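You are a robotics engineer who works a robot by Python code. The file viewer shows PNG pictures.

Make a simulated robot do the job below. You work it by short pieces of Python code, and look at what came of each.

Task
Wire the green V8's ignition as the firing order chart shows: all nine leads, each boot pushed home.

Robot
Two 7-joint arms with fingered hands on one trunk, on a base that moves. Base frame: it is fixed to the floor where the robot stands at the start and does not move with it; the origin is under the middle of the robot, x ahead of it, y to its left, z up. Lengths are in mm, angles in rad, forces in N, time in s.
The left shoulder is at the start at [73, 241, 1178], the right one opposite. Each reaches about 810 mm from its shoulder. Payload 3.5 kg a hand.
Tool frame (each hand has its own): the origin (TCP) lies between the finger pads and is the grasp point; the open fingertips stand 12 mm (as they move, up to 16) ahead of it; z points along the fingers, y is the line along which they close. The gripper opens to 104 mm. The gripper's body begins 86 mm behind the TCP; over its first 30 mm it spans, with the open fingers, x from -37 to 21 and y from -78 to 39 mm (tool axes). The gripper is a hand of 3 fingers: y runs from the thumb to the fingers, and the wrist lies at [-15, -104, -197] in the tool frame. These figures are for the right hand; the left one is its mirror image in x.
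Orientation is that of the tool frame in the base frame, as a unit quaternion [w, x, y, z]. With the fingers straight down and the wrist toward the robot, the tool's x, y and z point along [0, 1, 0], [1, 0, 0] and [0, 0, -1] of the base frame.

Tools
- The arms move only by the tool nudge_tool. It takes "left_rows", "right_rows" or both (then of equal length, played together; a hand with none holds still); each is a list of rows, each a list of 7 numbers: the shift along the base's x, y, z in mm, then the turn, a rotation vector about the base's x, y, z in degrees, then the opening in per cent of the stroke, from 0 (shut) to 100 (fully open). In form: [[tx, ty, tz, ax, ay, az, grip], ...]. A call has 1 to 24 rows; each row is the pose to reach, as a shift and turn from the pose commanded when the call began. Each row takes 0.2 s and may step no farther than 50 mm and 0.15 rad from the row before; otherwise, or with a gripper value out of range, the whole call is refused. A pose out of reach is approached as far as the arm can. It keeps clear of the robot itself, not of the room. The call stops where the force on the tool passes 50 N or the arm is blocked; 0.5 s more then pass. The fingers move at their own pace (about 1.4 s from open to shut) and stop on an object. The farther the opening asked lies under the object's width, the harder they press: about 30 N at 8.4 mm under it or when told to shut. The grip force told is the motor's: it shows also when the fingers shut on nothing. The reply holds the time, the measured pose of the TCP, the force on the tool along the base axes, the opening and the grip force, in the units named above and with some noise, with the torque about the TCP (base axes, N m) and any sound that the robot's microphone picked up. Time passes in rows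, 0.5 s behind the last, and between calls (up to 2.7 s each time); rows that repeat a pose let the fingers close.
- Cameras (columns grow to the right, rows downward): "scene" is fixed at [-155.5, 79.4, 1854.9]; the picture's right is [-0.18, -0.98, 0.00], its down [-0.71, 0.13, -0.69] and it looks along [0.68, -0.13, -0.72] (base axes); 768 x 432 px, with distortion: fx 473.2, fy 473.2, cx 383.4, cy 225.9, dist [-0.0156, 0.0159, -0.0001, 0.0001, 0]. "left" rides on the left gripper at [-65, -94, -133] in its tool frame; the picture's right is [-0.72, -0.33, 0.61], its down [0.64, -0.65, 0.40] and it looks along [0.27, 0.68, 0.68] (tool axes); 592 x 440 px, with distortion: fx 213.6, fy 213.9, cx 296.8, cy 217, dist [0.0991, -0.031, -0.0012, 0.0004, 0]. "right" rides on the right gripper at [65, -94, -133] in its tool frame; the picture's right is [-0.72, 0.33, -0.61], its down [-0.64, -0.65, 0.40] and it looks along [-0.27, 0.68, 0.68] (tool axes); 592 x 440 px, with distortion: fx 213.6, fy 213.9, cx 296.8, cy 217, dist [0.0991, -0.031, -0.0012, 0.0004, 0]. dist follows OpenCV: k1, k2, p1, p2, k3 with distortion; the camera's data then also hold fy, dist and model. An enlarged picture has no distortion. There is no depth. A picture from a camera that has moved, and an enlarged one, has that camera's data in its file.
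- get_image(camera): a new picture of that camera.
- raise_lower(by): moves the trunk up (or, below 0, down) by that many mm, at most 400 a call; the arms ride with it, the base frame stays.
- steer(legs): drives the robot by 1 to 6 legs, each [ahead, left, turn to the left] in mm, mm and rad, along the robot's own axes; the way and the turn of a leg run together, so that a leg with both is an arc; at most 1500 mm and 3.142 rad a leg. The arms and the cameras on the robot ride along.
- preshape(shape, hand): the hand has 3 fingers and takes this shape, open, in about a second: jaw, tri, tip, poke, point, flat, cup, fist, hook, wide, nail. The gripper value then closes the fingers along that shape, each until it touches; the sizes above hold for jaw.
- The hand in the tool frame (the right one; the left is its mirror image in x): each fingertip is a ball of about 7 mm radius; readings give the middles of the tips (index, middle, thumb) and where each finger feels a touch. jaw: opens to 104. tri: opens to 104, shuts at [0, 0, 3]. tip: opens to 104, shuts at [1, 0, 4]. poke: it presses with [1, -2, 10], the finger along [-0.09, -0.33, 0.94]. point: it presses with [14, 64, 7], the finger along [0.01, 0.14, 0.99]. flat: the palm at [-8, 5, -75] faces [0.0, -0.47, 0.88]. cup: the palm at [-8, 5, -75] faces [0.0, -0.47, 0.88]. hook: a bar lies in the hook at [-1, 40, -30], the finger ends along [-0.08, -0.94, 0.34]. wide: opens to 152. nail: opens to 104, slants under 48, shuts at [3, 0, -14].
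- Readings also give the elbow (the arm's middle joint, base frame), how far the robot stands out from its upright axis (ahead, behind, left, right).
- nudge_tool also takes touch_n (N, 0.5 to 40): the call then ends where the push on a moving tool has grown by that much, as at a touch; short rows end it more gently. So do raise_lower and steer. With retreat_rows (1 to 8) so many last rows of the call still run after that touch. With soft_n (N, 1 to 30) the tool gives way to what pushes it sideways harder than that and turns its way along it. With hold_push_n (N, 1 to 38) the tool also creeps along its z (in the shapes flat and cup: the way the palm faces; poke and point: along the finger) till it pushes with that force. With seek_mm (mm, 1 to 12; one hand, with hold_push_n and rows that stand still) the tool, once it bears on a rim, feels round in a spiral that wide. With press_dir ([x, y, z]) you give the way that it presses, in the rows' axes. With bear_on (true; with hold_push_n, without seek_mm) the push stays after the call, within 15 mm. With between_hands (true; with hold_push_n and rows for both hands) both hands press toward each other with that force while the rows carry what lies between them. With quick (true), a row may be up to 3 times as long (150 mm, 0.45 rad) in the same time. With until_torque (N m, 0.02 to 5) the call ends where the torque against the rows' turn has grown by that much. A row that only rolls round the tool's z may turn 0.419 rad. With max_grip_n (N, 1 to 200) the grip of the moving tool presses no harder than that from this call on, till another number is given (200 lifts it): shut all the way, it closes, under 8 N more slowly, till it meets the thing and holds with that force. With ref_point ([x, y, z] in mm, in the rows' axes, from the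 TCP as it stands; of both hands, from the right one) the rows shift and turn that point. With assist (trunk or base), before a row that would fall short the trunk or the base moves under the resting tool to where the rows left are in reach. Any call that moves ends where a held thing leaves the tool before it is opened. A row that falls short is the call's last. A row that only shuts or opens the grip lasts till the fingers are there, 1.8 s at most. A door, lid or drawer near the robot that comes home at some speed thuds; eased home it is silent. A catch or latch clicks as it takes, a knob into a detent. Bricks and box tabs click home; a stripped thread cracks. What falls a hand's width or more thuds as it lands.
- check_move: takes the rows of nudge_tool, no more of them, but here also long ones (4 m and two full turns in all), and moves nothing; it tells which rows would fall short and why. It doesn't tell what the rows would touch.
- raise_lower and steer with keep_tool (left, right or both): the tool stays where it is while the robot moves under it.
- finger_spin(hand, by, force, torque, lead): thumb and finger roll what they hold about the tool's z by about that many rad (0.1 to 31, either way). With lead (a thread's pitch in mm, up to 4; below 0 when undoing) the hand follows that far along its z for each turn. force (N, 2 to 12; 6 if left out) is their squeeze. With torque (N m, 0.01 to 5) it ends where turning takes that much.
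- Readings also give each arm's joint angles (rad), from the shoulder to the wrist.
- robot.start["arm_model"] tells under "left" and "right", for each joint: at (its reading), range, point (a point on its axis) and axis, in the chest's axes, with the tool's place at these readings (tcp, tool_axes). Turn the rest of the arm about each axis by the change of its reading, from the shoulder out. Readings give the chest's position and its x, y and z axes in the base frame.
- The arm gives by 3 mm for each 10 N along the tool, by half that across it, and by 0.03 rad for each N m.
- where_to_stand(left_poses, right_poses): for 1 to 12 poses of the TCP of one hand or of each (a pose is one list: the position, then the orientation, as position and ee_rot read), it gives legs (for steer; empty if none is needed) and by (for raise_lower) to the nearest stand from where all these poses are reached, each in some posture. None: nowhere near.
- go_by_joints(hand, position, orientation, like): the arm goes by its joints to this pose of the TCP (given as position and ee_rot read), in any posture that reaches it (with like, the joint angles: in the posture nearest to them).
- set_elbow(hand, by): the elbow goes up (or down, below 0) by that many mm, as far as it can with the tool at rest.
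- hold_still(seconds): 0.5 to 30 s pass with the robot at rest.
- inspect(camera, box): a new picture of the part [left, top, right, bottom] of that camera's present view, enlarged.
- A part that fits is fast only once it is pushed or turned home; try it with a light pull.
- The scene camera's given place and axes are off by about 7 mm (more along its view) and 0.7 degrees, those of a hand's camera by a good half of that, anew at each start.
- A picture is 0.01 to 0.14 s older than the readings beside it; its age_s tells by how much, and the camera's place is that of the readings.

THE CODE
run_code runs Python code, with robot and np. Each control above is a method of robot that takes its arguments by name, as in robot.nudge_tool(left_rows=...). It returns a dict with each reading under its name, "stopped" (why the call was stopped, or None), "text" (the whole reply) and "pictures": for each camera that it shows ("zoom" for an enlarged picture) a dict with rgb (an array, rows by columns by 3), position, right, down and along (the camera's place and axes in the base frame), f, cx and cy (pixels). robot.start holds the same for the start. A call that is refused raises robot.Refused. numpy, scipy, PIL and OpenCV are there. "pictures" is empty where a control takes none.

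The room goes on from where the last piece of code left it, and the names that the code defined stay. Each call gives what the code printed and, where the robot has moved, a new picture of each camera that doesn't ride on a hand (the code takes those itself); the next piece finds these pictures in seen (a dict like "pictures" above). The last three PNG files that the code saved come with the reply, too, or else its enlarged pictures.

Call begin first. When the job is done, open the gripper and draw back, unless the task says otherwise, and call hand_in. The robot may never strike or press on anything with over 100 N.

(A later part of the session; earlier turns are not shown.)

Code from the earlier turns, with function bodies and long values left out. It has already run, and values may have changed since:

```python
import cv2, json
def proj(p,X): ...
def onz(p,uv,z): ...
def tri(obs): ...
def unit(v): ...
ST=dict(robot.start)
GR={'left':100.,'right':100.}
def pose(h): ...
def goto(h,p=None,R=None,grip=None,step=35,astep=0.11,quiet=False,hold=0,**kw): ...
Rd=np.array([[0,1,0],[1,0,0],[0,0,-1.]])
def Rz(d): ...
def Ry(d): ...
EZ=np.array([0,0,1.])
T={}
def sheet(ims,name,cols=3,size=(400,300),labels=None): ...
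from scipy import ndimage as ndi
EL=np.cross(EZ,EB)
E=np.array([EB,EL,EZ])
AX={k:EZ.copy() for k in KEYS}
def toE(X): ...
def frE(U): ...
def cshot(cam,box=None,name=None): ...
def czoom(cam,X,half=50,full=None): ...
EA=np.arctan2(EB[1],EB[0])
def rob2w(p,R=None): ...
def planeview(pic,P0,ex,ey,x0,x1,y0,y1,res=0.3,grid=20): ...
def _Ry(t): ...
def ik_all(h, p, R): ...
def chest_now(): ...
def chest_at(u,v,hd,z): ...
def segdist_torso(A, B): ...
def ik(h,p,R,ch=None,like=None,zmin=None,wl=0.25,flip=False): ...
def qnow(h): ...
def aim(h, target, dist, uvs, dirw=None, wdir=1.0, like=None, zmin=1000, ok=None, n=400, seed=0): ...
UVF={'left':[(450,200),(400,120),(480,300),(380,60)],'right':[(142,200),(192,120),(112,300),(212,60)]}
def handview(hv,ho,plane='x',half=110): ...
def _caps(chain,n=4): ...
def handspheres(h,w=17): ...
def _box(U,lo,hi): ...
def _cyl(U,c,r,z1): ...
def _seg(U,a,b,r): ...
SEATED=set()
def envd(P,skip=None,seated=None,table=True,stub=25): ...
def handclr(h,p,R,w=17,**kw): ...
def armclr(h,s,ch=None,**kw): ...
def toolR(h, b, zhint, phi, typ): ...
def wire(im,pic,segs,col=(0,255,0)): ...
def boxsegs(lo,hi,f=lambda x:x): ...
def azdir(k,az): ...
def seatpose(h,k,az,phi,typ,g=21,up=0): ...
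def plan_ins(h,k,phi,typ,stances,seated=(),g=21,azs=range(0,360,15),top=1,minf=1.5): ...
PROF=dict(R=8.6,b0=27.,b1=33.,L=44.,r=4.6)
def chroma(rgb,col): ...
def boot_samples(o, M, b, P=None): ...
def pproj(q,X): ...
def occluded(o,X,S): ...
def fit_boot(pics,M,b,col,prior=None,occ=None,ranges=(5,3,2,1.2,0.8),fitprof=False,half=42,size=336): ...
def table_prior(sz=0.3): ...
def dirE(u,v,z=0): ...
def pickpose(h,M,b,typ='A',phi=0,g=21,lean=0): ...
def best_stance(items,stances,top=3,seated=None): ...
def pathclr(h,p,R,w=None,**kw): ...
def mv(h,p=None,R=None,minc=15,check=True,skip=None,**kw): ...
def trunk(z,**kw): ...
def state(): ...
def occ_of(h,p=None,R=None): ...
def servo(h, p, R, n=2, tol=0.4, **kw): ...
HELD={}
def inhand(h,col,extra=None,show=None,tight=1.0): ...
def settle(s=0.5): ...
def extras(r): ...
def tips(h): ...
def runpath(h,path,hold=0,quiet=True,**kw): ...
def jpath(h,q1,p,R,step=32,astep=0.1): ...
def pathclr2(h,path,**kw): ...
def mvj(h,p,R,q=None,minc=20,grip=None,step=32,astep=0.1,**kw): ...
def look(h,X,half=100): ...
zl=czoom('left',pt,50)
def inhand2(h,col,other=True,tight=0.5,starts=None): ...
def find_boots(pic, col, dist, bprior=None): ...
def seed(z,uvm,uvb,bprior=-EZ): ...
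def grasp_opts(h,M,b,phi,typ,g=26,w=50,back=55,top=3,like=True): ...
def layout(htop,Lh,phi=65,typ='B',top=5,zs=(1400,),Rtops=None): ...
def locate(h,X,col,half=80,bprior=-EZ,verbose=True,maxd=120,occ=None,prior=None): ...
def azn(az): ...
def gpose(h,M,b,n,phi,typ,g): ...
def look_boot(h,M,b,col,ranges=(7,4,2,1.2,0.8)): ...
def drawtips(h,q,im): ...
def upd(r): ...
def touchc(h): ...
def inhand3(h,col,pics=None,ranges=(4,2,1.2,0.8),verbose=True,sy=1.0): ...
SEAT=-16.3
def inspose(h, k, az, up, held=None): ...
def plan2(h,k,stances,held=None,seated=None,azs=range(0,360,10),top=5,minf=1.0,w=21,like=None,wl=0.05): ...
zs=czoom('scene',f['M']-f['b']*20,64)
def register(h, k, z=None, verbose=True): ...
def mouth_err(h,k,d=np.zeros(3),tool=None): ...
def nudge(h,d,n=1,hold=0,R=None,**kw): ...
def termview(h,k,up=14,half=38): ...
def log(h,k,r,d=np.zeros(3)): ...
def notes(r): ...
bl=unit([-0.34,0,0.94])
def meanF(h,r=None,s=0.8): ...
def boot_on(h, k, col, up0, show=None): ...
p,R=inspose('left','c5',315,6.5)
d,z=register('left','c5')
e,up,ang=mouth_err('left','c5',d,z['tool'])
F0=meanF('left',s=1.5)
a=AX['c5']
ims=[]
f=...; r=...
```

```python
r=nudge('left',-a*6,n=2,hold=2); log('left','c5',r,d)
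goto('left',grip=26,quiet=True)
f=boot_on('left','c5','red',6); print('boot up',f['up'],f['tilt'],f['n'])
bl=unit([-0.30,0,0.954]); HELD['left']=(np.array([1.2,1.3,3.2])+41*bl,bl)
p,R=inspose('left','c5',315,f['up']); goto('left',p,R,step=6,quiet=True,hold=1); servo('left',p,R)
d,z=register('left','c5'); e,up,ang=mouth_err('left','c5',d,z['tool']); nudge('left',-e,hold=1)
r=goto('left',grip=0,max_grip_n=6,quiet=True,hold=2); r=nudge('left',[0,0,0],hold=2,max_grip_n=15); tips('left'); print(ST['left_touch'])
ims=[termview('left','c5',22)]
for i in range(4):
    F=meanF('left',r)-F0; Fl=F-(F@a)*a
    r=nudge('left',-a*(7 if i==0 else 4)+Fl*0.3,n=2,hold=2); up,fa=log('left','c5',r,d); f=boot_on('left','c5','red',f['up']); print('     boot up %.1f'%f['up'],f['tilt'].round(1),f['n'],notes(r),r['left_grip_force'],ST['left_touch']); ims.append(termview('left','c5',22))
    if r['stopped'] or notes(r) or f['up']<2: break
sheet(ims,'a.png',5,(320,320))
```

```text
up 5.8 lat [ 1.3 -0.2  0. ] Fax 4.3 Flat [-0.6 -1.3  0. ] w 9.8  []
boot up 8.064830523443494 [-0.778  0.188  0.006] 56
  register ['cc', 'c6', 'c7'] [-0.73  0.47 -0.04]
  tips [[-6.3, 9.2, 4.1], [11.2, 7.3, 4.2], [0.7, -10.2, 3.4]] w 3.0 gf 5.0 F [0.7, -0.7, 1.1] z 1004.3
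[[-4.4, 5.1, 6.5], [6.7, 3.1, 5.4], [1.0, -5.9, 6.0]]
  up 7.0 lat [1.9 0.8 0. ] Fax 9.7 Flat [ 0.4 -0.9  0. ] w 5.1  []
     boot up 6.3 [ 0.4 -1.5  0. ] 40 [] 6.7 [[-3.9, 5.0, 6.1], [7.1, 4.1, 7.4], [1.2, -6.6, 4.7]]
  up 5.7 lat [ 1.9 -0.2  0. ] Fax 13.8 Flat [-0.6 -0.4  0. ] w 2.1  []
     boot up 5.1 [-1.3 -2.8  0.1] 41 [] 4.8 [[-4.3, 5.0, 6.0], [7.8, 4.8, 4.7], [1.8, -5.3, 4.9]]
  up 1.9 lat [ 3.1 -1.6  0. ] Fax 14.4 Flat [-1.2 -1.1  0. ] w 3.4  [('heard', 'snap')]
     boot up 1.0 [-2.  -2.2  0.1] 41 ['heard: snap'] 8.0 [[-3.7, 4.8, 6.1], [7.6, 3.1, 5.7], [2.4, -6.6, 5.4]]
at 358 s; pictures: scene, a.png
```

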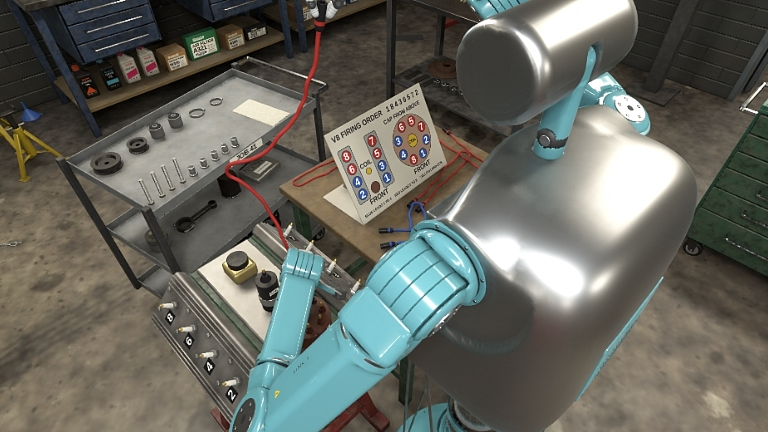

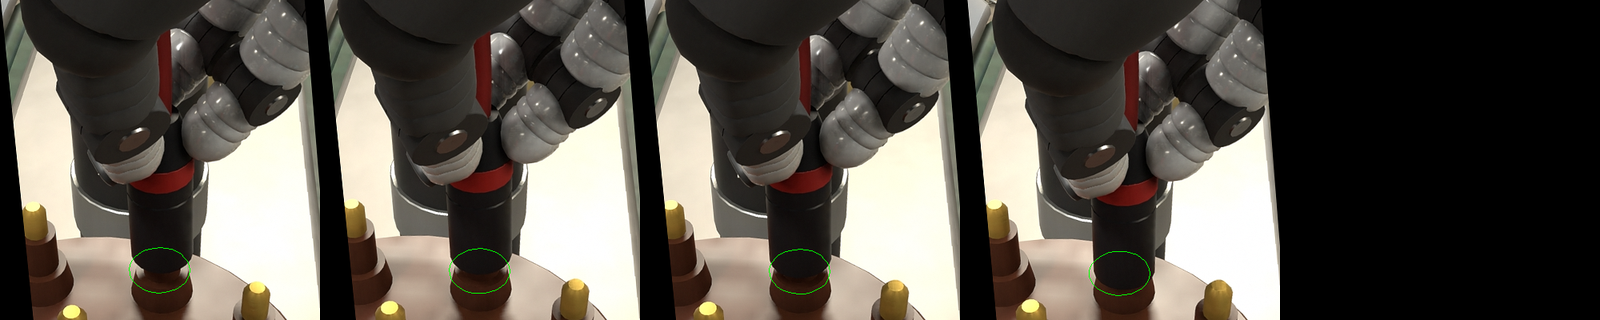

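```python
r=nudge('left',-a*2,hold=2); log('left','c5',r,d); print(notes(r))
r=nudge('left',a*6,hold=1); log('left','c5',r,d)
goto('left',grip=28,quiet=True); SEATED.add('c5')
pt,Rt=pose('left'); nl=unit(Rt[:,2]-a*(Rt[:,2]@a))
goto('left',pt-nl*14+a*4,quiet=True,hold=1)
f=boot_on('left','c5','red',1); print('boot up',f['up'],f['tilt'],f['n']); i1=termview('left','c5')
goto('left',pt-nl*90+a*60,quiet=True,step=25); tips('right'); state()
sheet([i1,cshot('left')['rgb'],cshot('right')['rgb']],'a.png',3,(480,400))
```

```text
up 1.8 lat [ 3.1 -1.2  0. ] Fax 18.4 Flat [-1.1 -1.8  0. ] w 1.5  []
[]
  up 2.4 lat [ 2.3 -1.2  0. ] Fax 9.7 Flat [ 1.4 -1.9  0. ] w 1.1  []
boot up 1.1076690916068408 [-0.31  -0.866  0.007] 35
  tips [[7.3, 10.8, 4.1], [-10.4, 7.0, 0.6], [1.8, -9.8, 3.0]] w 7.3 gf 12.1 F [0.1, -0.4, 0.3] z 1570.4
t 364 stance [-376. -204.   -0.] chest z 1400.6
  L E [ -25.   -79.  1059.2] F [0.3, -0.9, -0.3] w 28.3 gf 0.0 q [ 0.3   0.63 -0.82  2.39  0.23 -1.45  0.21]
  R E [  34.2 -155.5 1570.4] F [0.1, -0.4, 0.3] w 7.3 gf 12.1 q [ 1.97  0.16 -0.84  1.42  1.49 -1.55  0.4 ]
at 364 s; pictures: scene, a.png
```

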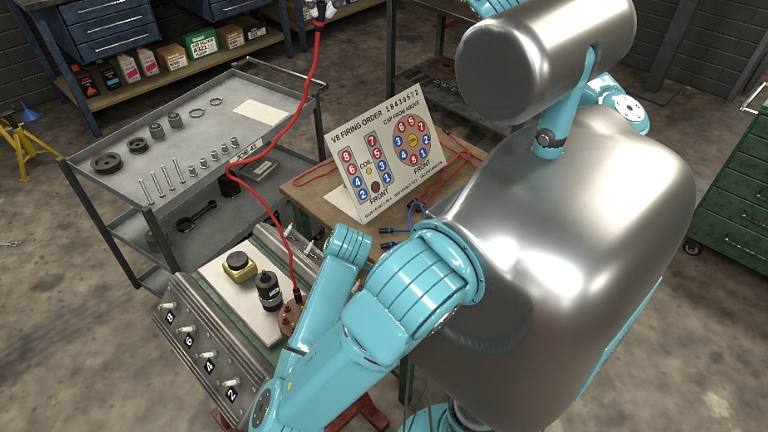

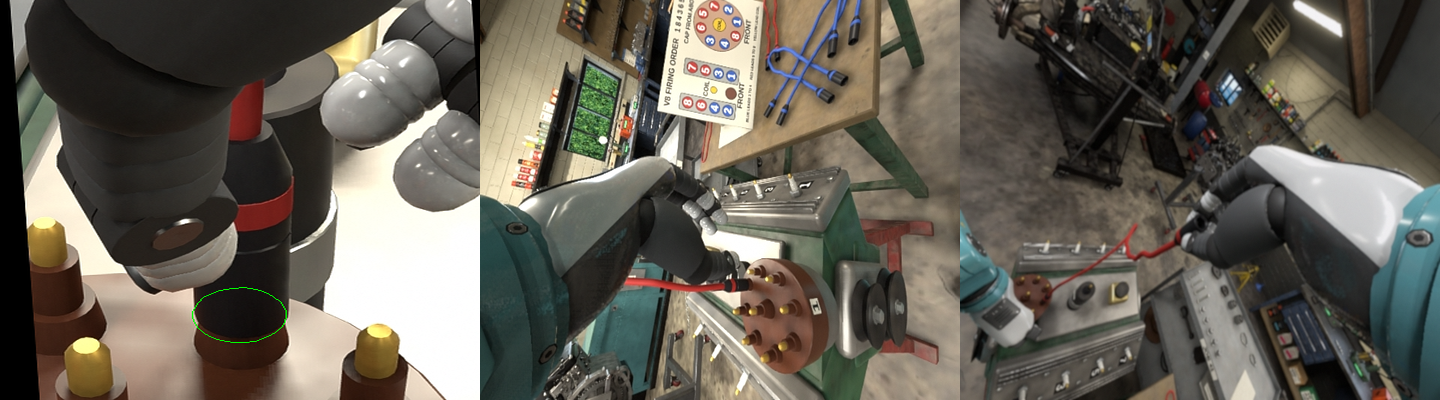

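```python
LIB8=r'''
def cable_at(pics,X,col,nrm=EZ,half=80,res=0.5,verbose=False):
    # where the cable crosses the plane through X (normal nrm), from two or more pictures
    e1=unit(np.cross(nrm,[.3,.9,.1])); e2=np.cross(nrm,e1); g=np.arange(-half,half+.01,res); A,B=np.meshgrid(g,g)
    P=X+A[...,None]*e1+B[...,None]*e2; S=np.ones(A.shape,bool)
    for pic in pics:
        uv=proj(pic,P.reshape(-1,3)).reshape(A.shape+(2,)).astype(np.float32)
        S&=cv2.remap(chroma(pic['rgb'],col),uv[...,0],uv[...,1],cv2.INTER_LINEAR)>0.2
    lab,n=ndi.label(S); out=[]
    for i in range(1,n+1):
        m=lab==i
        if m.sum()*res*res>12: out.append((np.linalg.norm(P[m].mean(0)-X),P[m].mean(0),m.sum()*res*res))
    out.sort(key=lambda t:t[0])
    if verbose: print([(toE(o[1]).round(1).tolist(),round(o[2])) for o in out[:3]])
    return out[0][1] if out else None
def flatpose(h,X,t,n,up=True,zin=2.0):
    # pinch a cable at X running along t; fingers point along n; the camera on t's side if up
    t=unit(t); z=unit(n-t*(n@t)); x=t*(1 if h=='right' else -1)*(1 if up else -1); R=np.array([x,np.cross(z,x),z]).T
    return X-R@[0,0,zin],R
'''
exec(LIB8); open('lib_cable.py','w').write(LIB8)
Xg=frE([60,-140,1330])
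p,R=flatpose('left',Xg,EZ,azn(-30)); s=ik('left',p,R,like=qnow('left')); print(s)
p1=p-azn(-30)*120+EL*70; s=ik('left',p1,R,like=qnow('left')); print(s)
goto('left',frE([-60,-20,1130]),quiet=True)
mvj('left',p1,R,grip=50); settle()
zl=czoom('left',Xg,120); zs=czoom('scene',Xg,100)
for z0 in (1450,1400,1360,1330,1300,1260): cable_at([zl,zs],frE([60,-140,z0]),'red',half=120,verbose=True)
sheet([zl['rgb'],zs['rgb']],'a.png',2,(592,440))
```

```text
{'q': array([ 0.645,  0.333, -1.149,  2.43 , -0.807, -1.763,  2.511]), 'score': np.float64(-0.7092325724161216), 'marg': np.float64(0.18372896270737762), 'clr': np.float64(9.985922491370388), 'elbow': array([ 293.868,  134.469, 1168.233]), 'wrist': array([ 422.894,  -66.063, 1314.853])}
None
Traceback (most recent call last):
  File "code75", line 27, in <module>
    mvj('left',p1,R,grip=50); settle()
    ~~~^^^^^^^^^^^^^^^^^^^^^
TypeError: 'NoneType' object is not subscriptable
at 365 s; pictures: scene
```

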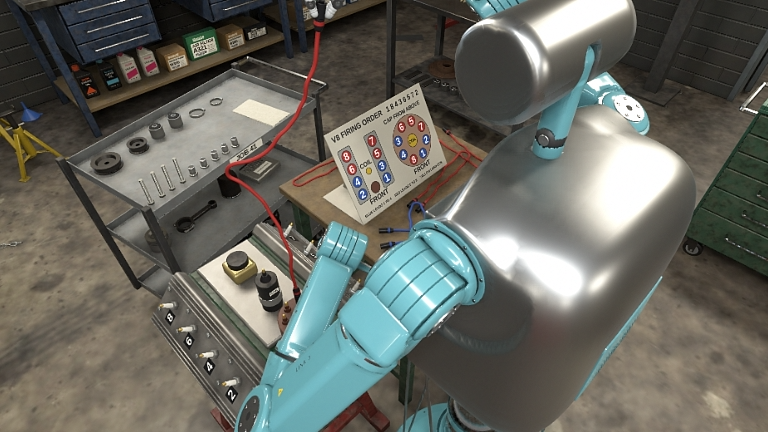

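```python
res=[]
for ub in (-376,-470,-550):
  for vb in (-204,-320):
    ch=chest_at(ub,vb,0,1400)
    for az in range(-130,61,10):
        for up in (True,False):
            p,R=flatpose('left',Xg,EZ,azn(az),up); s=ik('left',p,R,ch); s2=ik('left',p-azn(az)*90,R,ch)
            if s and s2: res.append((round(min(s['score'],s2['score']),2),ub,vb,az,up,s['q'].round(1).tolist()))
res.sort(key=lambda t:-t[0])
for ub in (-376,-470,-550): 
    for o in [o for o in res if o[1]==ub][:4]: print(o)
```

```text
(np.float64(0.45), -376, -204, -120, True, [0.8, 0.7, -0.7, 1.7, 2.3, -0.9, 0.4])
(np.float64(0.45), -376, -204, -110, True, [0.6, 0.7, -0.5, 1.9, 2.0, -0.8, 0.6])
(np.float64(0.45), -376, -204, -100, True, [0.5, 0.7, -0.5, 2.0, 1.7, -0.6, 0.9])
(np.float64(0.45), -376, -204, -50, False, [0.6, 0.7, -0.5, 2.0, 2.2, -0.9, -2.5])
(np.float64(0.45), -470, -204, -110, True, [1.0, 0.6, -0.9, 1.4, 2.4, -0.8, 0.3])
(np.float64(0.45), -470, -204, -100, True, [0.9, 0.7, -0.8, 1.6, 2.2, -0.5, 0.5])
(np.float64(0.45), -470, -204, -90, True, [0.8, 0.7, -0.7, 1.8, 1.6, -0.4, 1.0])
(np.float64(0.45), -470, -204, -80, True, [0.7, 0.7, -0.7, 1.9, 0.8, -0.4, 1.8])
(np.float64(0.45), -550, -204, -90, True, [1.1, 0.6, -1.0, 1.3, 2.3, -0.4, 0.4])
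(np.float64(0.45), -550, -204, -80, True, [1.1, 0.7, -1.2, 1.5, 1.0, -0.1, 1.8])
(np.float64(0.45), -550, -204, -70, True, [1.0, 0.7, -1.0, 1.7, 0.2, -0.3, 2.5])
(np.float64(0.45), -550, -204, -20, False, [1.1, 0.7, -1.1, 1.6, 2.0, -0.3, -2.3])
at 365 s; pictures: none, as the robot has not moved
```

```python
nn=azn(-100); p,R=flatpose('left',Xg,EZ,nn)
goto('left',frE([-60,120,1150]),quiet=True)
mvj('left',p-nn*170,R,grip=50); settle()
zl=czoom('left',Xg,130); zs=czoom('scene',Xg,100)
for z0 in (1450,1400,1360,1330,1300,1260): cable_at([zl,zs],frE([60,-140,z0]),'red',half=120,verbose=True)
sheet([cshot('left')['rgb'],zs['rgb']],'a.png',2,(592,440))
```

```text
!! stopped stopped in row 21 (right hand): the held thing left the tool; the commanded pose is now the measured one
[]
[]
[]
[([97.1, -3.4, 1330.0], 107)]
[([91.1, -26.0, 1300.0], 96)]
[([56.7, -72.1, 1260.0], 84), ([66.6, -60.2, 1260.0], 20), ([58.3, -59.1, 1260.0], 18)]
at 373 s; pictures: scene, a.png
```

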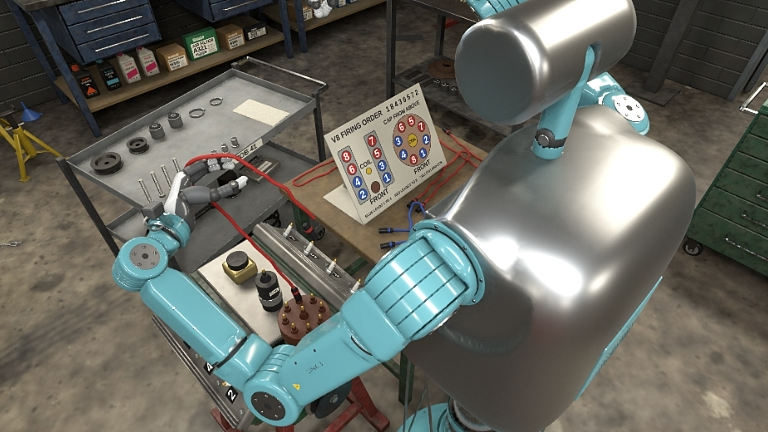

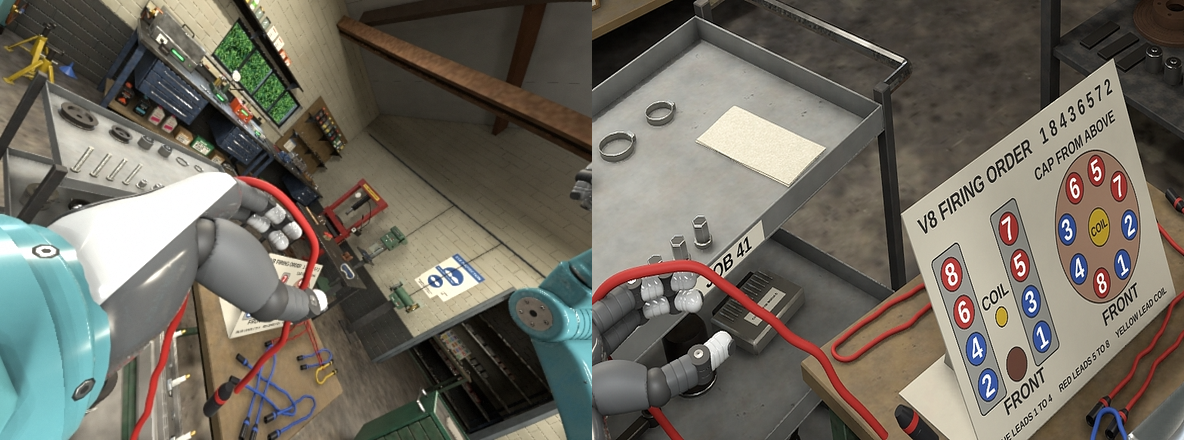

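```python
GR['right']=44
f=locate('left',frE([20,-110,1150]),'red',maxd=160,occ=occ_of('left')); 
zs=czoom('scene',f['M']-f['b']*22,64); f2=fit_boot([f['pic'],zs],f['M'],f['b'],'red',ranges=(8,5,3,2,1.2)); print(toE(f2['M']),E@f2['b'],f2['n'])
sheet(f2['ims']+[look('scene',T['c5']+[0,0,10],40),look('scene',pose('left')[0],110),cshot('right')['rgb'],look('right',pose('left')[0]-[0,0,100],110)],'a.png',3,(480,380)); state()
```

```text
boot at E [  30.6  -67.  1133. ] axis E [-0.209 -0.268 -0.941] edges 56 57
[  30.963  -76.472 1122.395] [-0.218 -0.249 -0.944] 57
t 371 stance [-376. -204.   -0.] chest z 1400.6
  L E [  90.5   26.1 1328.6] F [0.6, -2.1, -4.1] w 52.0 gf 0.0 q [ 0.43  0.45  0.29  1.71  1.78 -1.37  0.68]
  R E [  33.7 -155.1 1570.8] F [-0.7, 0.0, -0.5] w 0.1 gf 11.8 q [ 1.97  0.16 -0.84  1.42  1.49 -1.55  0.4 ]
at 381 s; pictures: a.png
```

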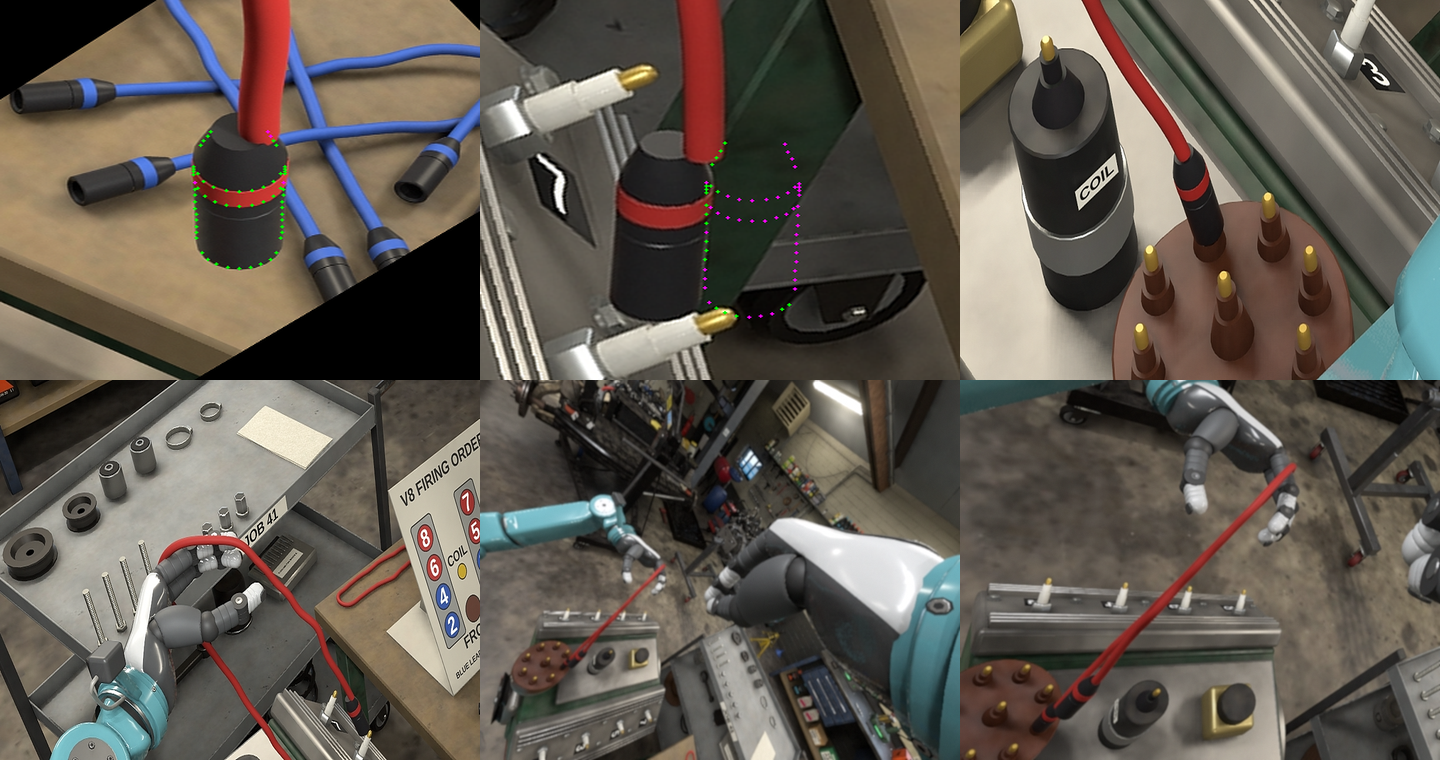

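```python
r=settle(1.5); print(notes(r),r['left_mean force'],ST['left_touch'])
sheet([cshot('left')['rgb'],cshot('right')['rgb'],look('scene',pose('left')[0]-[0,0,150],130)],'a.png',3,(500,400))
```

```text
[] [-0.57, -1.47, -3.67] None
at 386 s; pictures: scene, a.png
```

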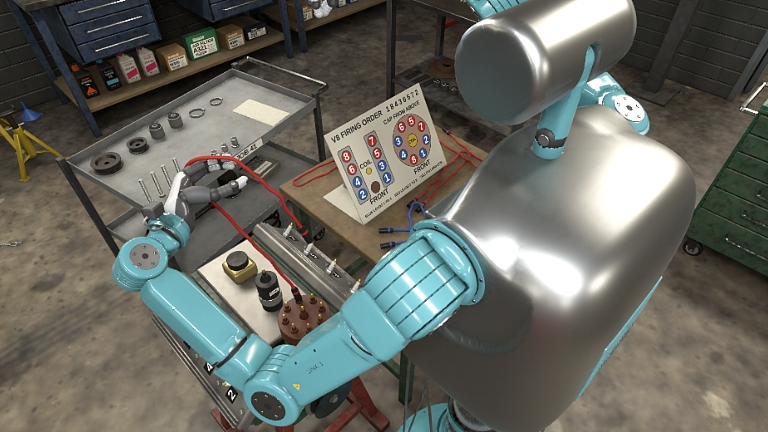

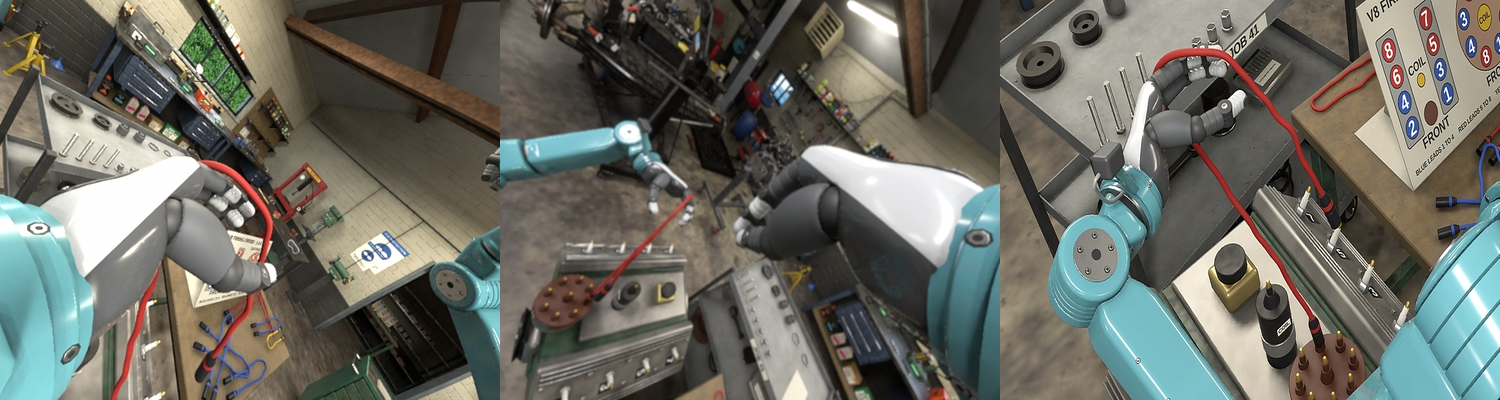

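```python
r=nudge('left',unit(T['c5']-pose('left')[0])*8,n=2,hold=4); print(r['left_mean force'],notes(r))
ims=[]; X=frE([40,-60,1150])
for i in range(3):
    f=locate('left',X,'red',maxd=160,occ=occ_of('left')); X=f['M']-f['b']*22; ims+=f['ims']; r=settle(0.6); print(r['left_mean force'])
sheet(ims+[look('scene',pose('left')[0]+EL*70,50)],'a.png',4,(380,380))
```

```text
[-0.26, -0.4, -2.19] []
boot at E [  31.6  -46.5 1106.5] axis E [-0.079 -0.408 -0.91 ] edges 4 4
[-0.52, -1.11, -2.49]
boot at E [  14.8  -37.8 1109.4] axis E [-0.256 -0.132 -0.958] edges 19 45
[-0.46, -0.83, -2.26]
boot at E [  16.9  -38.4 1109.9] axis E [-0.213 -0.19  -0.958] edges 45 49
[-0.1, -1.12, -2.74]
at 396 s; pictures: scene, a.png
```

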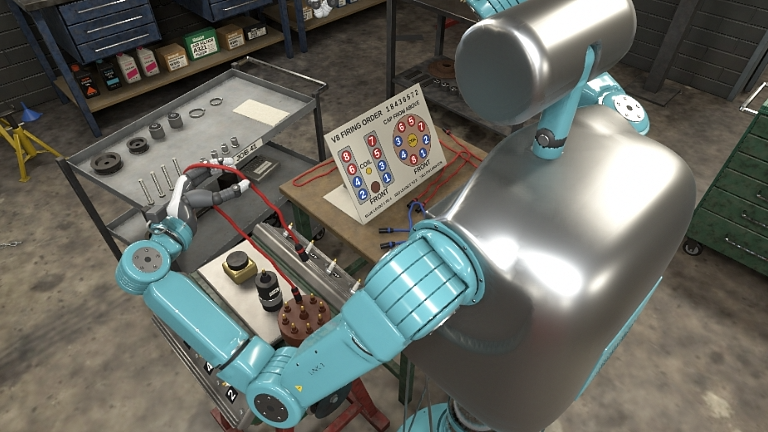

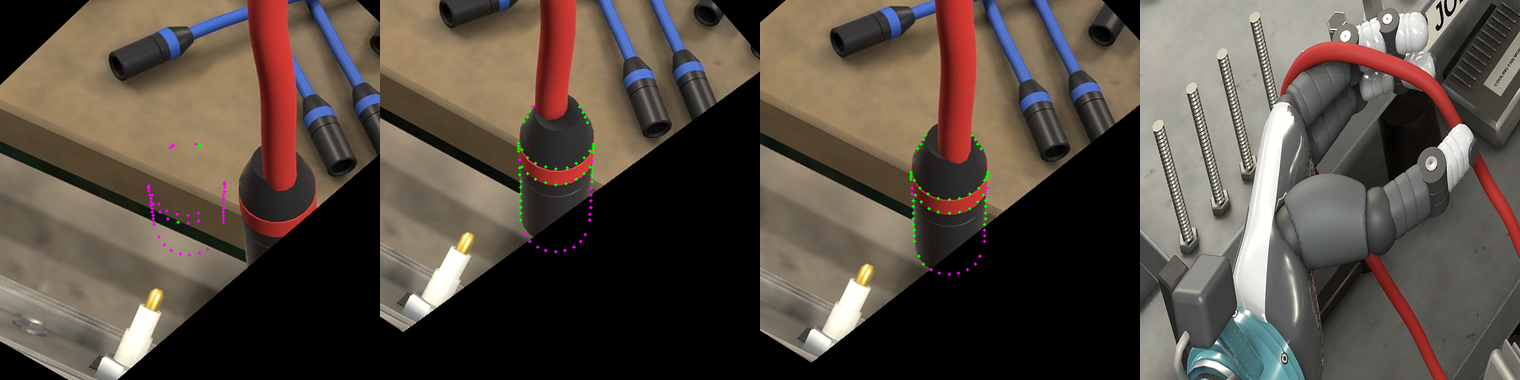

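```python
CABLES={}
_envd0=envd
def envd(P,cables=True,**kw):
    d=_envd0(P,**kw)
    if cables:
        for pl in CABLES.values():
            for a_,b_ in zip(pl[:-1],pl[1:]): d=np.minimum(d,_seg(P,a_,b_,3.5))
    return d
CABLES['hang']=frE([[17,-38,1110],[30,-35,1200],[60,-40,1280],[110,20,1340],[130,100,1340],[40,-16,1000]])
M,b=f['M'],f['b']
goto('right',grip=44,quiet=True)
bst=aim('right',M-b*22+[0,0,20],300,UVF['right'],dirE(0.55,0.8,-0.25),ok=lambda p,R:min(handclr('right',p,R,44))>50,n=600); print(bst[0],toE(bst[1]),bst[3]['q'])
mvj('right',frE([20,-330,1400]),Rz(np.degrees(EA)+40)@Ry(-15)@Rd,minc=30)
mvj('right',bst[1],bst[2],minc=30); settle()
f=locate('right',M-b*22,'red',occ=occ_of('right')); M,b=f['M'],f['b']; pic1=f['pic']
sheet([cshot('right')['rgb'],f['ims'][0],look('right',pose('left')[0]+EL*60,60)],'a.png',3,(500,400))
```

```text
0.030005962395509483 [ -41.005 -238.771 1075.257] [ 0.999  0.83  -1.525  2.22   0.637 -0.774  1.294]
boot at E [  57.7  -62.9 1118.1] axis E [-0.334 -0.028 -0.942] edges 32 39
at 407 s; pictures: scene, a.png
```

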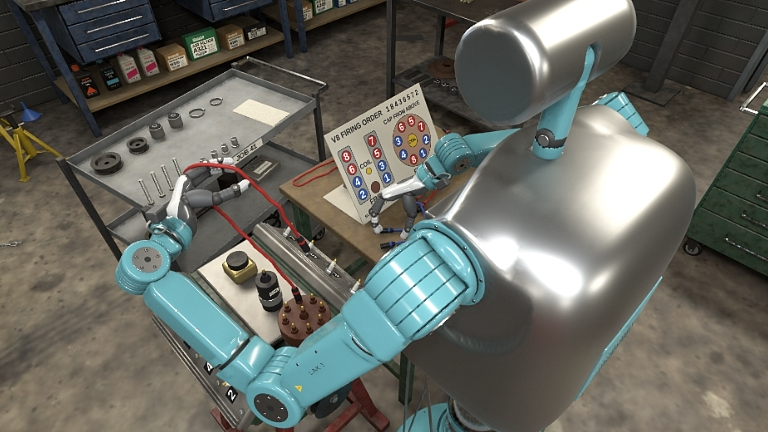

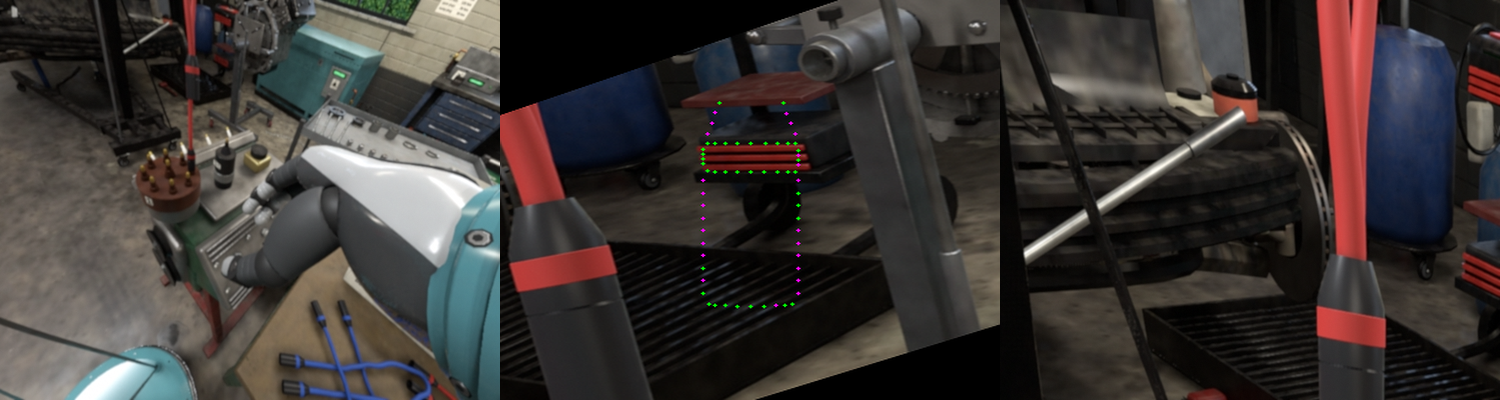

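```python
r=nudge('left',unit(T['c5']-pose('left')[0])*12,n=3,hold=5); print(r['left_mean force'],notes(r)); settle(1.5)
def locate2(X,col,cams=('left','right'),half=70,bprior=-EZ,maxd=90,verbose=True):
    Z=[czoom(h,X,half) for h in cams]; occ=np.r_[occ_of('left'),occ_of('right')]; C=[find_boots(z,col,np.linalg.norm(X-z['position']),bprior) for z in Z]
    S=[(c[0],c[1]) for cc_ in C for c in cc_]
    for c0 in C[0]:
        for c1 in C[1]:
            P,e=tri([(Z[0],proj(Z[0],c0[0]-c0[1]*31)[0]),(Z[1],proj(Z[1],c1[0]-c1[1]*31)[0])])
            if e.max()<6: bb=unit(c0[1]+c1[1]); S.append((P+bb*31,bb))
    R=[]
    for M,b in S:
        if np.linalg.norm(M-b*22-X)>maxd: continue
        f=fit_boot(Z,M,b,col,occ=occ,ranges=(8,4,2,1.2)); R.append((f['n'],f))
    if not R: sheet([z['rgb'] for z in Z],'a.png',2,(500,375)); raise RuntimeError('no boot found')
    f=max(R,key=lambda t:t[0])[1]; Z=[czoom(h,f['M']-f['b']*22,50) for h in cams]
    f=fit_boot(Z,f['M'],f['b'],col,occ=occ,ranges=(3,2,1.2,0.8)); f['pics']=Z
    if verbose: print('boot at E',toE(f['M']).round(1),'axis E',E@f['b'],'edges',f['n'],f['N'])
    return f
X=frE([17,-36,1120]); ims=[]
for i in range(2):
    f=locate2(X,'red'); X=f['M']-f['b']*22; ims+=f['ims']; r=settle(0.6); print(r['left_mean force'])
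sheet(ims,'a.png',4,(336,336))
```

```text
[0.09, -0.47, -1.58] []
boot at E [  30.   -96.6 1128.6] axis E [-0.472 -0.228 -0.852] edges 35 48
[0.08, -0.53, -1.16]
boot at E [  35.3  -92.9 1134.3] axis E [ 0.002  0.291 -0.957] edges 33 42
[-0.12, -0.5, -1.73]
at 418 s; pictures: scene, a.png
```

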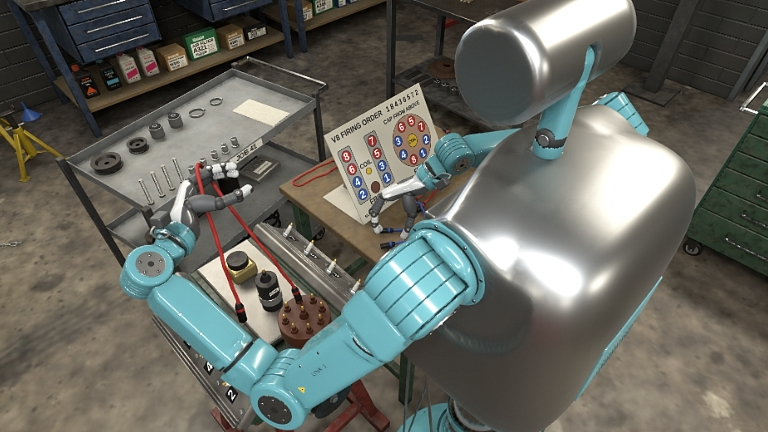

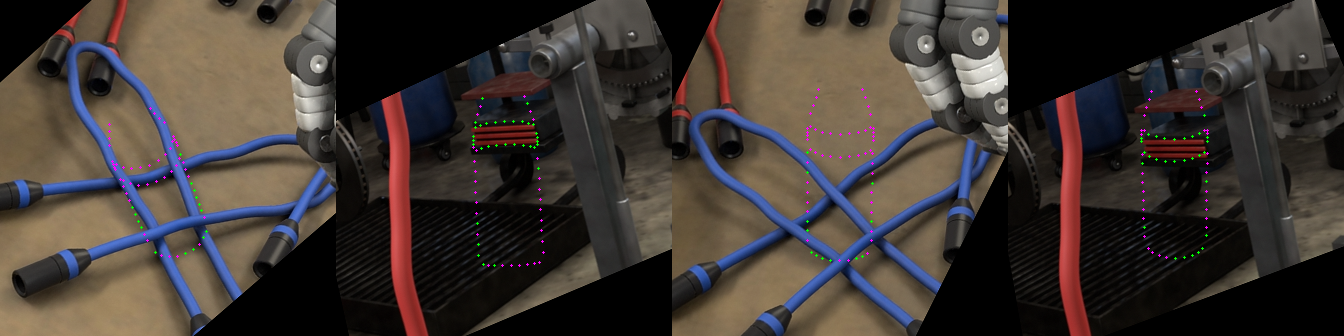

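```python
r=goto('left',grip=0,max_grip_n=5,hold=2,quiet=True); print(notes(r),ST['left_touch']); r=settle(1.0); print(r['left_mean force'])
sp=cshot('scene'); X=onz(sp,(241,313),1090); print(toE(X))
f=locate2(X,'red',cams=('right','scene'),half=80,maxd=130); M,b=f['M'],f['b']
sheet(f['ims']+[look('scene',pose('left')[0]+EL*50,60),cshot('left')['rgb']],'a.png',4,(380,336))
```

```text
[] None
[0.0, -0.16, -0.14]
[   0.338  129.616 1090.   ]
boot at E [ 106.4  135.4 1106.7] axis E [-0.103 -0.17  -0.98 ] edges 33 43
at 423 s; pictures: scene, a.png
```

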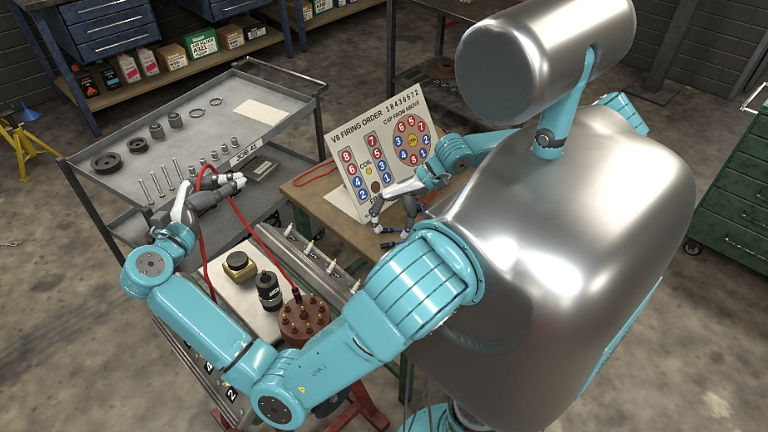

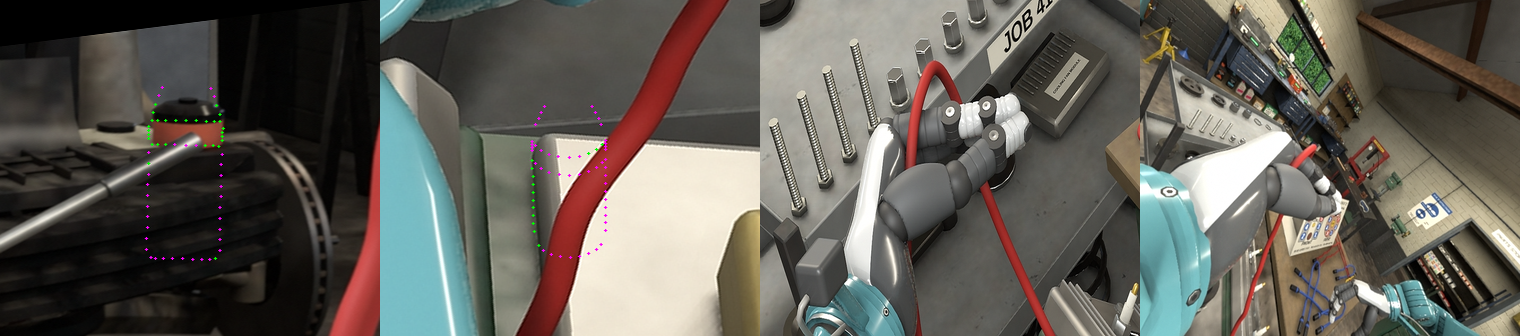

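```python
CABLES.clear()
goto('right',frE([-20,-370,1080]),quiet=True)
pl_,Rl_=pose('left'); p=frE([90,-230,1290]); print(ik('left',p,Rl_,like=qnow('left')))
r=mv('left',p,step=16); r=settle(2.0); print(r['left_mean force'])
sheet([cshot('right')['rgb'],cshot('left')['rgb']],'a.png',2,(592,440))
```

```text
{'q': array([ 0.398,  0.134, -0.28 ,  1.887,  1.252, -0.9  ,  0.855]), 'score': np.float64(0.2818203691282222), 'marg': np.float64(0.5358829475047575), 'clr': np.float64(47.83435118989402), 'elbow': array([ 278.746,   75.304, 1130.672]), 'wrist': array([ 513.896,  130.867, 1272.006])}
[-0.92, 0.48, -0.07]
at 431 s; pictures: scene, a.png
```

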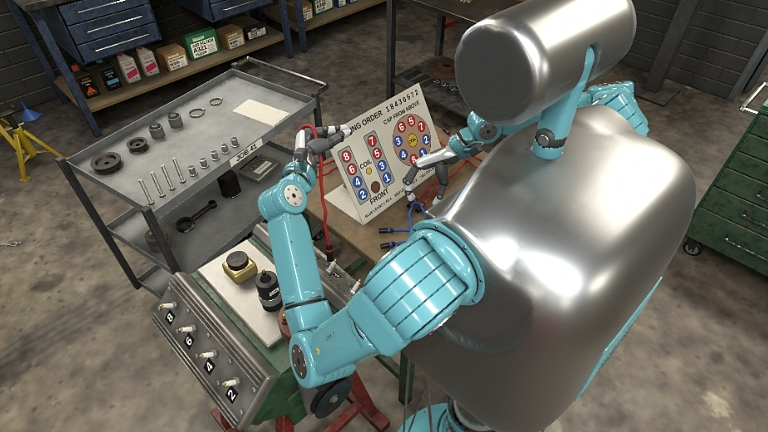

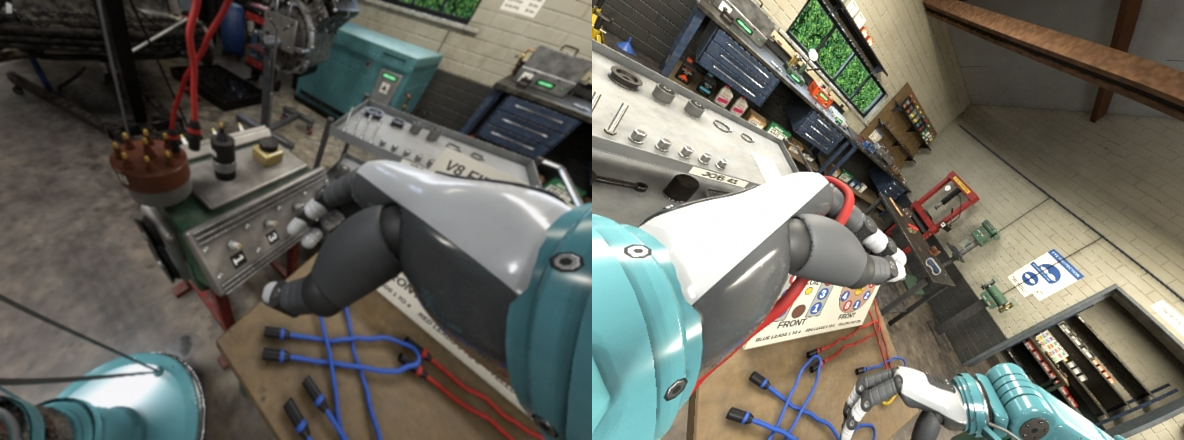

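```python
X,e=tri([(cshot('right'),(194,134)),(cshot('scene'),(330,250))]); print(toE(X),e)
def fit2(X,col,cams,b=-EZ,ranges=(8,5,3,2,1.2,0.8)):
    Z=[czoom(h,X,50 if h!='scene' else 64) for h in cams]; f=fit_boot(Z,X+b*31,b,col,occ=np.r_[occ_of('left'),occ_of('right')],ranges=ranges); f['pics']=Z
    print('boot at E',toE(f['M']).round(1),'axis E',E@f['b'],'edges',f['n'],f['N']); return f
f=fit2(X,'red',('right','scene')); M,b=f['M'],f['b']; sheet(f['ims'],'a.png',2,(336,336))
def nominal(h,phi=66,g=27,x=-2.5):
    s=1 if h=='right' else -1; bl=np.array([s*np.cos(np.radians(phi)),0,np.sin(np.radians(phi))]); return np.array([-s*x,0,3.2])+g*bl,bl
print(nominal('left'),nominal('right'))
for o in grasp_opts('right',M,b,66,'A',top=6): print(o[:2],o[5].round(1))
FR3=[(-375,v,hd,z) for v in (-300,-200,-100,0) for hd in (-15,0,15) for z in (1200,1280,1360)]
for o in plan2('right','p5',FR3,held=nominal('right'),top=8): print(o)
```

```text
[  35.675 -119.681 1043.394] [1.855 1.855]
boot at E [  30.2 -111.6 1022.9] axis E [-0.137  0.144 -0.98 ] edges 113 116
(array([-13.482,   0.   ,  27.866]), array([-0.407,  0.   ,  0.914])) (array([13.482,  0.   , 27.866]), array([0.407, 0.   , 0.914]))
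(np.float64(0.35), 0) [ 0.8  0.3 -1.2  1.7  0.9 -0.9 -0.4]
(np.float64(0.35), 340) [ 0.8  0.2 -1.2  1.8  0.5 -1.1  0.1]
(np.float64(0.35), 350) [ 0.8  0.2 -1.2  1.7  0.7 -1.  -0.2]
(np.float64(0.34), 330) [ 0.7  0.1 -1.2  1.8  0.4 -1.2  0.2]
(np.float64(0.33), 10) [ 0.8  0.3 -1.2  1.6  1.1 -0.9 -0.7]
(np.float64(0.33), 320) [ 0.8  0.1 -1.2  1.7  0.3 -1.3  0.4]
(1.27, 0, (-375, -200, 15, 1200), 39.0, 99, 142, [0.9, 0.7, -1.0, 1.7, 0.5, -1.0, 1.3])
(1.27, 10, (-375, -200, 15, 1200), 39.0, 102, 140, [0.8, 0.7, -0.9, 1.7, 0.5, -0.9, 1.1])
(1.27, 20, (-375, -200, 15, 1200), 39.0, 101, 134, [0.7, 0.7, -0.9, 1.7, 0.4, -0.8, 1.0])
(1.27, 30, (-375, -200, 15, 1200), 39.0, 96, 126, [0.6, 0.7, -0.7, 1.7, 0.5, -0.6, 0.7])
(1.27, 40, (-375, -200, 15, 1200), 39.0, 87, 116, [0.6, 0.7, -0.7, 1.7, 0.6, -0.5, 0.5])
(1.27, 50, (-375, -200, 15, 1200), 39.0, 76, 103, [0.6, 0.7, -0.7, 1.6, 0.9, -0.3, -0.0])
(1.27, 60, (-375, -300, 15, 1200), 39.0, 64, 89, [0.9, 0.6, -1.2, 1.4, -0.0, -0.1, 1.0])
(1.27, 70, (-375, -200, 15, 1200), 39.0, 51, 74, [0.6, 0.7, -0.6, 1.4, 2.1, -0.4, -1.4])
at 431 s; pictures: a.png
```

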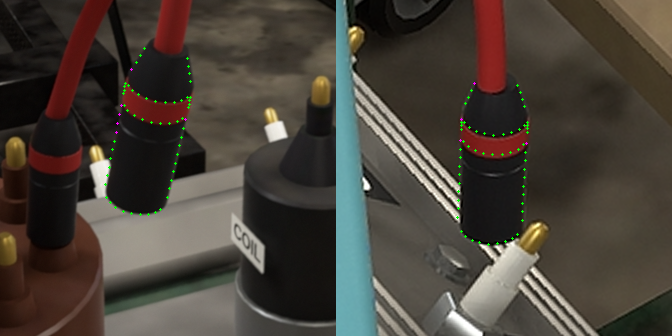

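```python
PROF['R']=7.9
LIB9=r'''
def nominal(h,phi=66,g=27,x=-2.0):
    s=1 if h=='right' else -1; bl=np.array([s*np.cos(np.radians(phi)),0,np.sin(np.radians(phi))]); return np.array([-s*x,0,3.2])+g*bl,bl
def airpose(h,M,b,n,phi=66,g=27):
    R=toolR(h,b,n,phi,'A'); return M-R@nominal(h,phi,g)[0],R
def air_approach(h,M,b,n,col,phi=66,g=27,back=65,w=46,other='scene',pre=True,minc=12):
    p,R=airpose(h,M,b,n,phi,g); nn=unit(n-b*(n@b))
    if pre: mvj(h,p-nn*back,R,grip=w,minc=minc,step=25)
    goto(h,p,R,step=13,quiet=True,hold=2,grip=w)
    return air_centre(h,M,b,n,col,phi,g,other)
def air_centre(h,M,b,n,col,phi=66,g=27,other=None):
    for it in range(3):
        z=czoom(h,M-b*22,50); M0,b0=M.copy(),b.copy(); vd=unit(M-z['position'])
        pics=[z]+([czoom(other,M-b*22,64 if other=='scene' else 50)] if other else [])
        prior=lambda MM,bb:np.array([((MM-bb*22)-(M0-b0*22))@vd/1.0,(bb-b0)@vd/0.04])
        f=fit_boot(pics,M,b,col,occ=np.r_[occ_of('left'),occ_of('right')],ranges=(8,5,3,2,1.2,0.8),prior=prior)
        pt,Rt=z['tool']; Ml,bl=Rt.T@(f['M']-pt),Rt.T@f['b']; err=(Ml-bl*g)-(nominal(h,phi,g)[0]-nominal(h,phi,g)[1]*g)
        print('  centring error',err.round(1),'axis',bl,'edges',f['n'],f['N'])
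        f['ok']=False
        if f['n']<38 or np.linalg.norm(err)>14: print('  POOR FIT'); return f
        M,b=f['M'],f['b']; HELD[h]=(Ml,bl); f['ok']=True
        e=err-bl*(err@bl)
        if abs(e[0])<1.0 and abs(e[1])<2 and abs(err@bl)<1.5: break
        nudge(h,Rt@err,hold=2); HELD[h]=(Ml-err,bl)
    return f
def air_close(h,col,F=12):
    r=goto(h,grip=22,quiet=True); r=goto(h,grip=0,max_grip_n=5,quiet=True,hold=3); print('  5N',r[h+'_grip_width'],ST[h+'_touch'],notes(r))
    if r[h+'_grip_width']<3: print('  MISSED'); return None
    r=nudge(h,[0,0,0],hold=4,max_grip_n=F); print('  %dN'%F,r[h+'_grip_width'],r[h+'_grip_force'],ST[h+'_touch'],notes(r))
    return inhand3(h,col,ranges=(6,3,2,1.2,0.8))
'''
exec(LIB9); open('lib_air.py','w').write(LIB9)
n=azn(335)
f=air_approach('right',M,b,n,'red',other='scene')
sheet(f['ims'],'a.png',2,(336,336))
```

```text
centring error [-0.3 -4.6  1.2] axis [ 0.394 -0.037  0.918] edges 116 121
  centring error [ 1.9 -0.3 -3.7] axis [ 0.402 -0.028  0.915] edges 110 122
  centring error [-2.8  1.8  3.4] axis [ 0.376 -0.012  0.927] edges 87 107
at 442 s; pictures: scene, a.png
```

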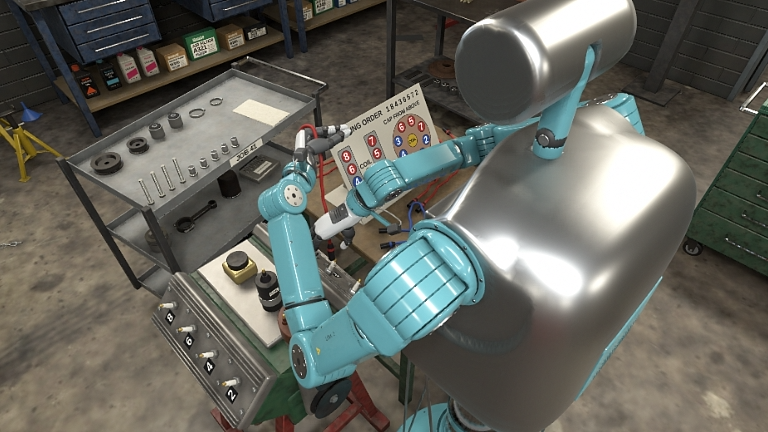

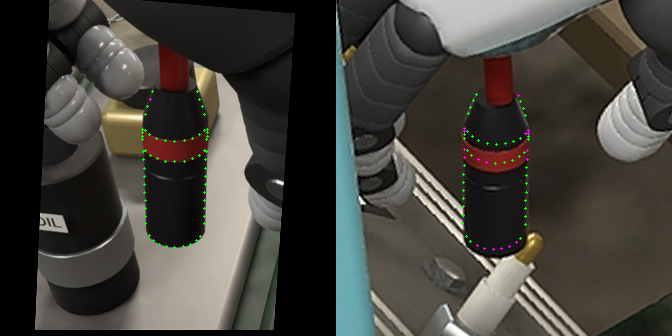

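```python
def sample(h,M,b,col,n=3,other=None,phi=66,g=27,dt=0.5):
    E_=[]
    for i in range(n):
        settle(dt); z=czoom(h,M-b*22,50); pics=[z]+([czoom(other,M-b*22,64 if other=='scene' else 50)] if other else [])
        f=fit_boot(pics,M,b,col,occ=np.r_[occ_of('left'),occ_of('right')],ranges=(6,3,2,1.2,0.8)); pt,Rt=z['tool']; Ml,bl=Rt.T@(f['M']-pt),Rt.T@f['b']
        err=(Ml-bl*g)-(nominal(h,phi,g)[0]-nominal(h,phi,g)[1]*g); print(toE(f['M']).round(1),err.round(1),bl,f['n'],f['N']); E_.append(err)
    return f,np.array(E_)
M,b=f['M'],f['b']
f,E_=sample('right',M,b,'red',4,'scene'); sheet(f['ims'],'a.png',2,(336,336))
```

```text
[  29.9 -115.9 1021.2] [ 0.5 -1.5  2.1] [ 0.402 -0.032  0.915] 104 122
[  25.6 -114.6 1025.4] [ 3.6 -1.7 -2.9] [ 0.413 -0.038  0.91 ] 99 118
[  30.6 -115.7 1023.5] [ 0.3 -1.4 -0.3] [ 0.371 -0.01   0.929] 82 88
[  33.  -115.5 1019.4] [-1.3 -0.1  4.5] [ 0.393 -0.029  0.919] 100 119
at 453 s; pictures: scene, a.png
```

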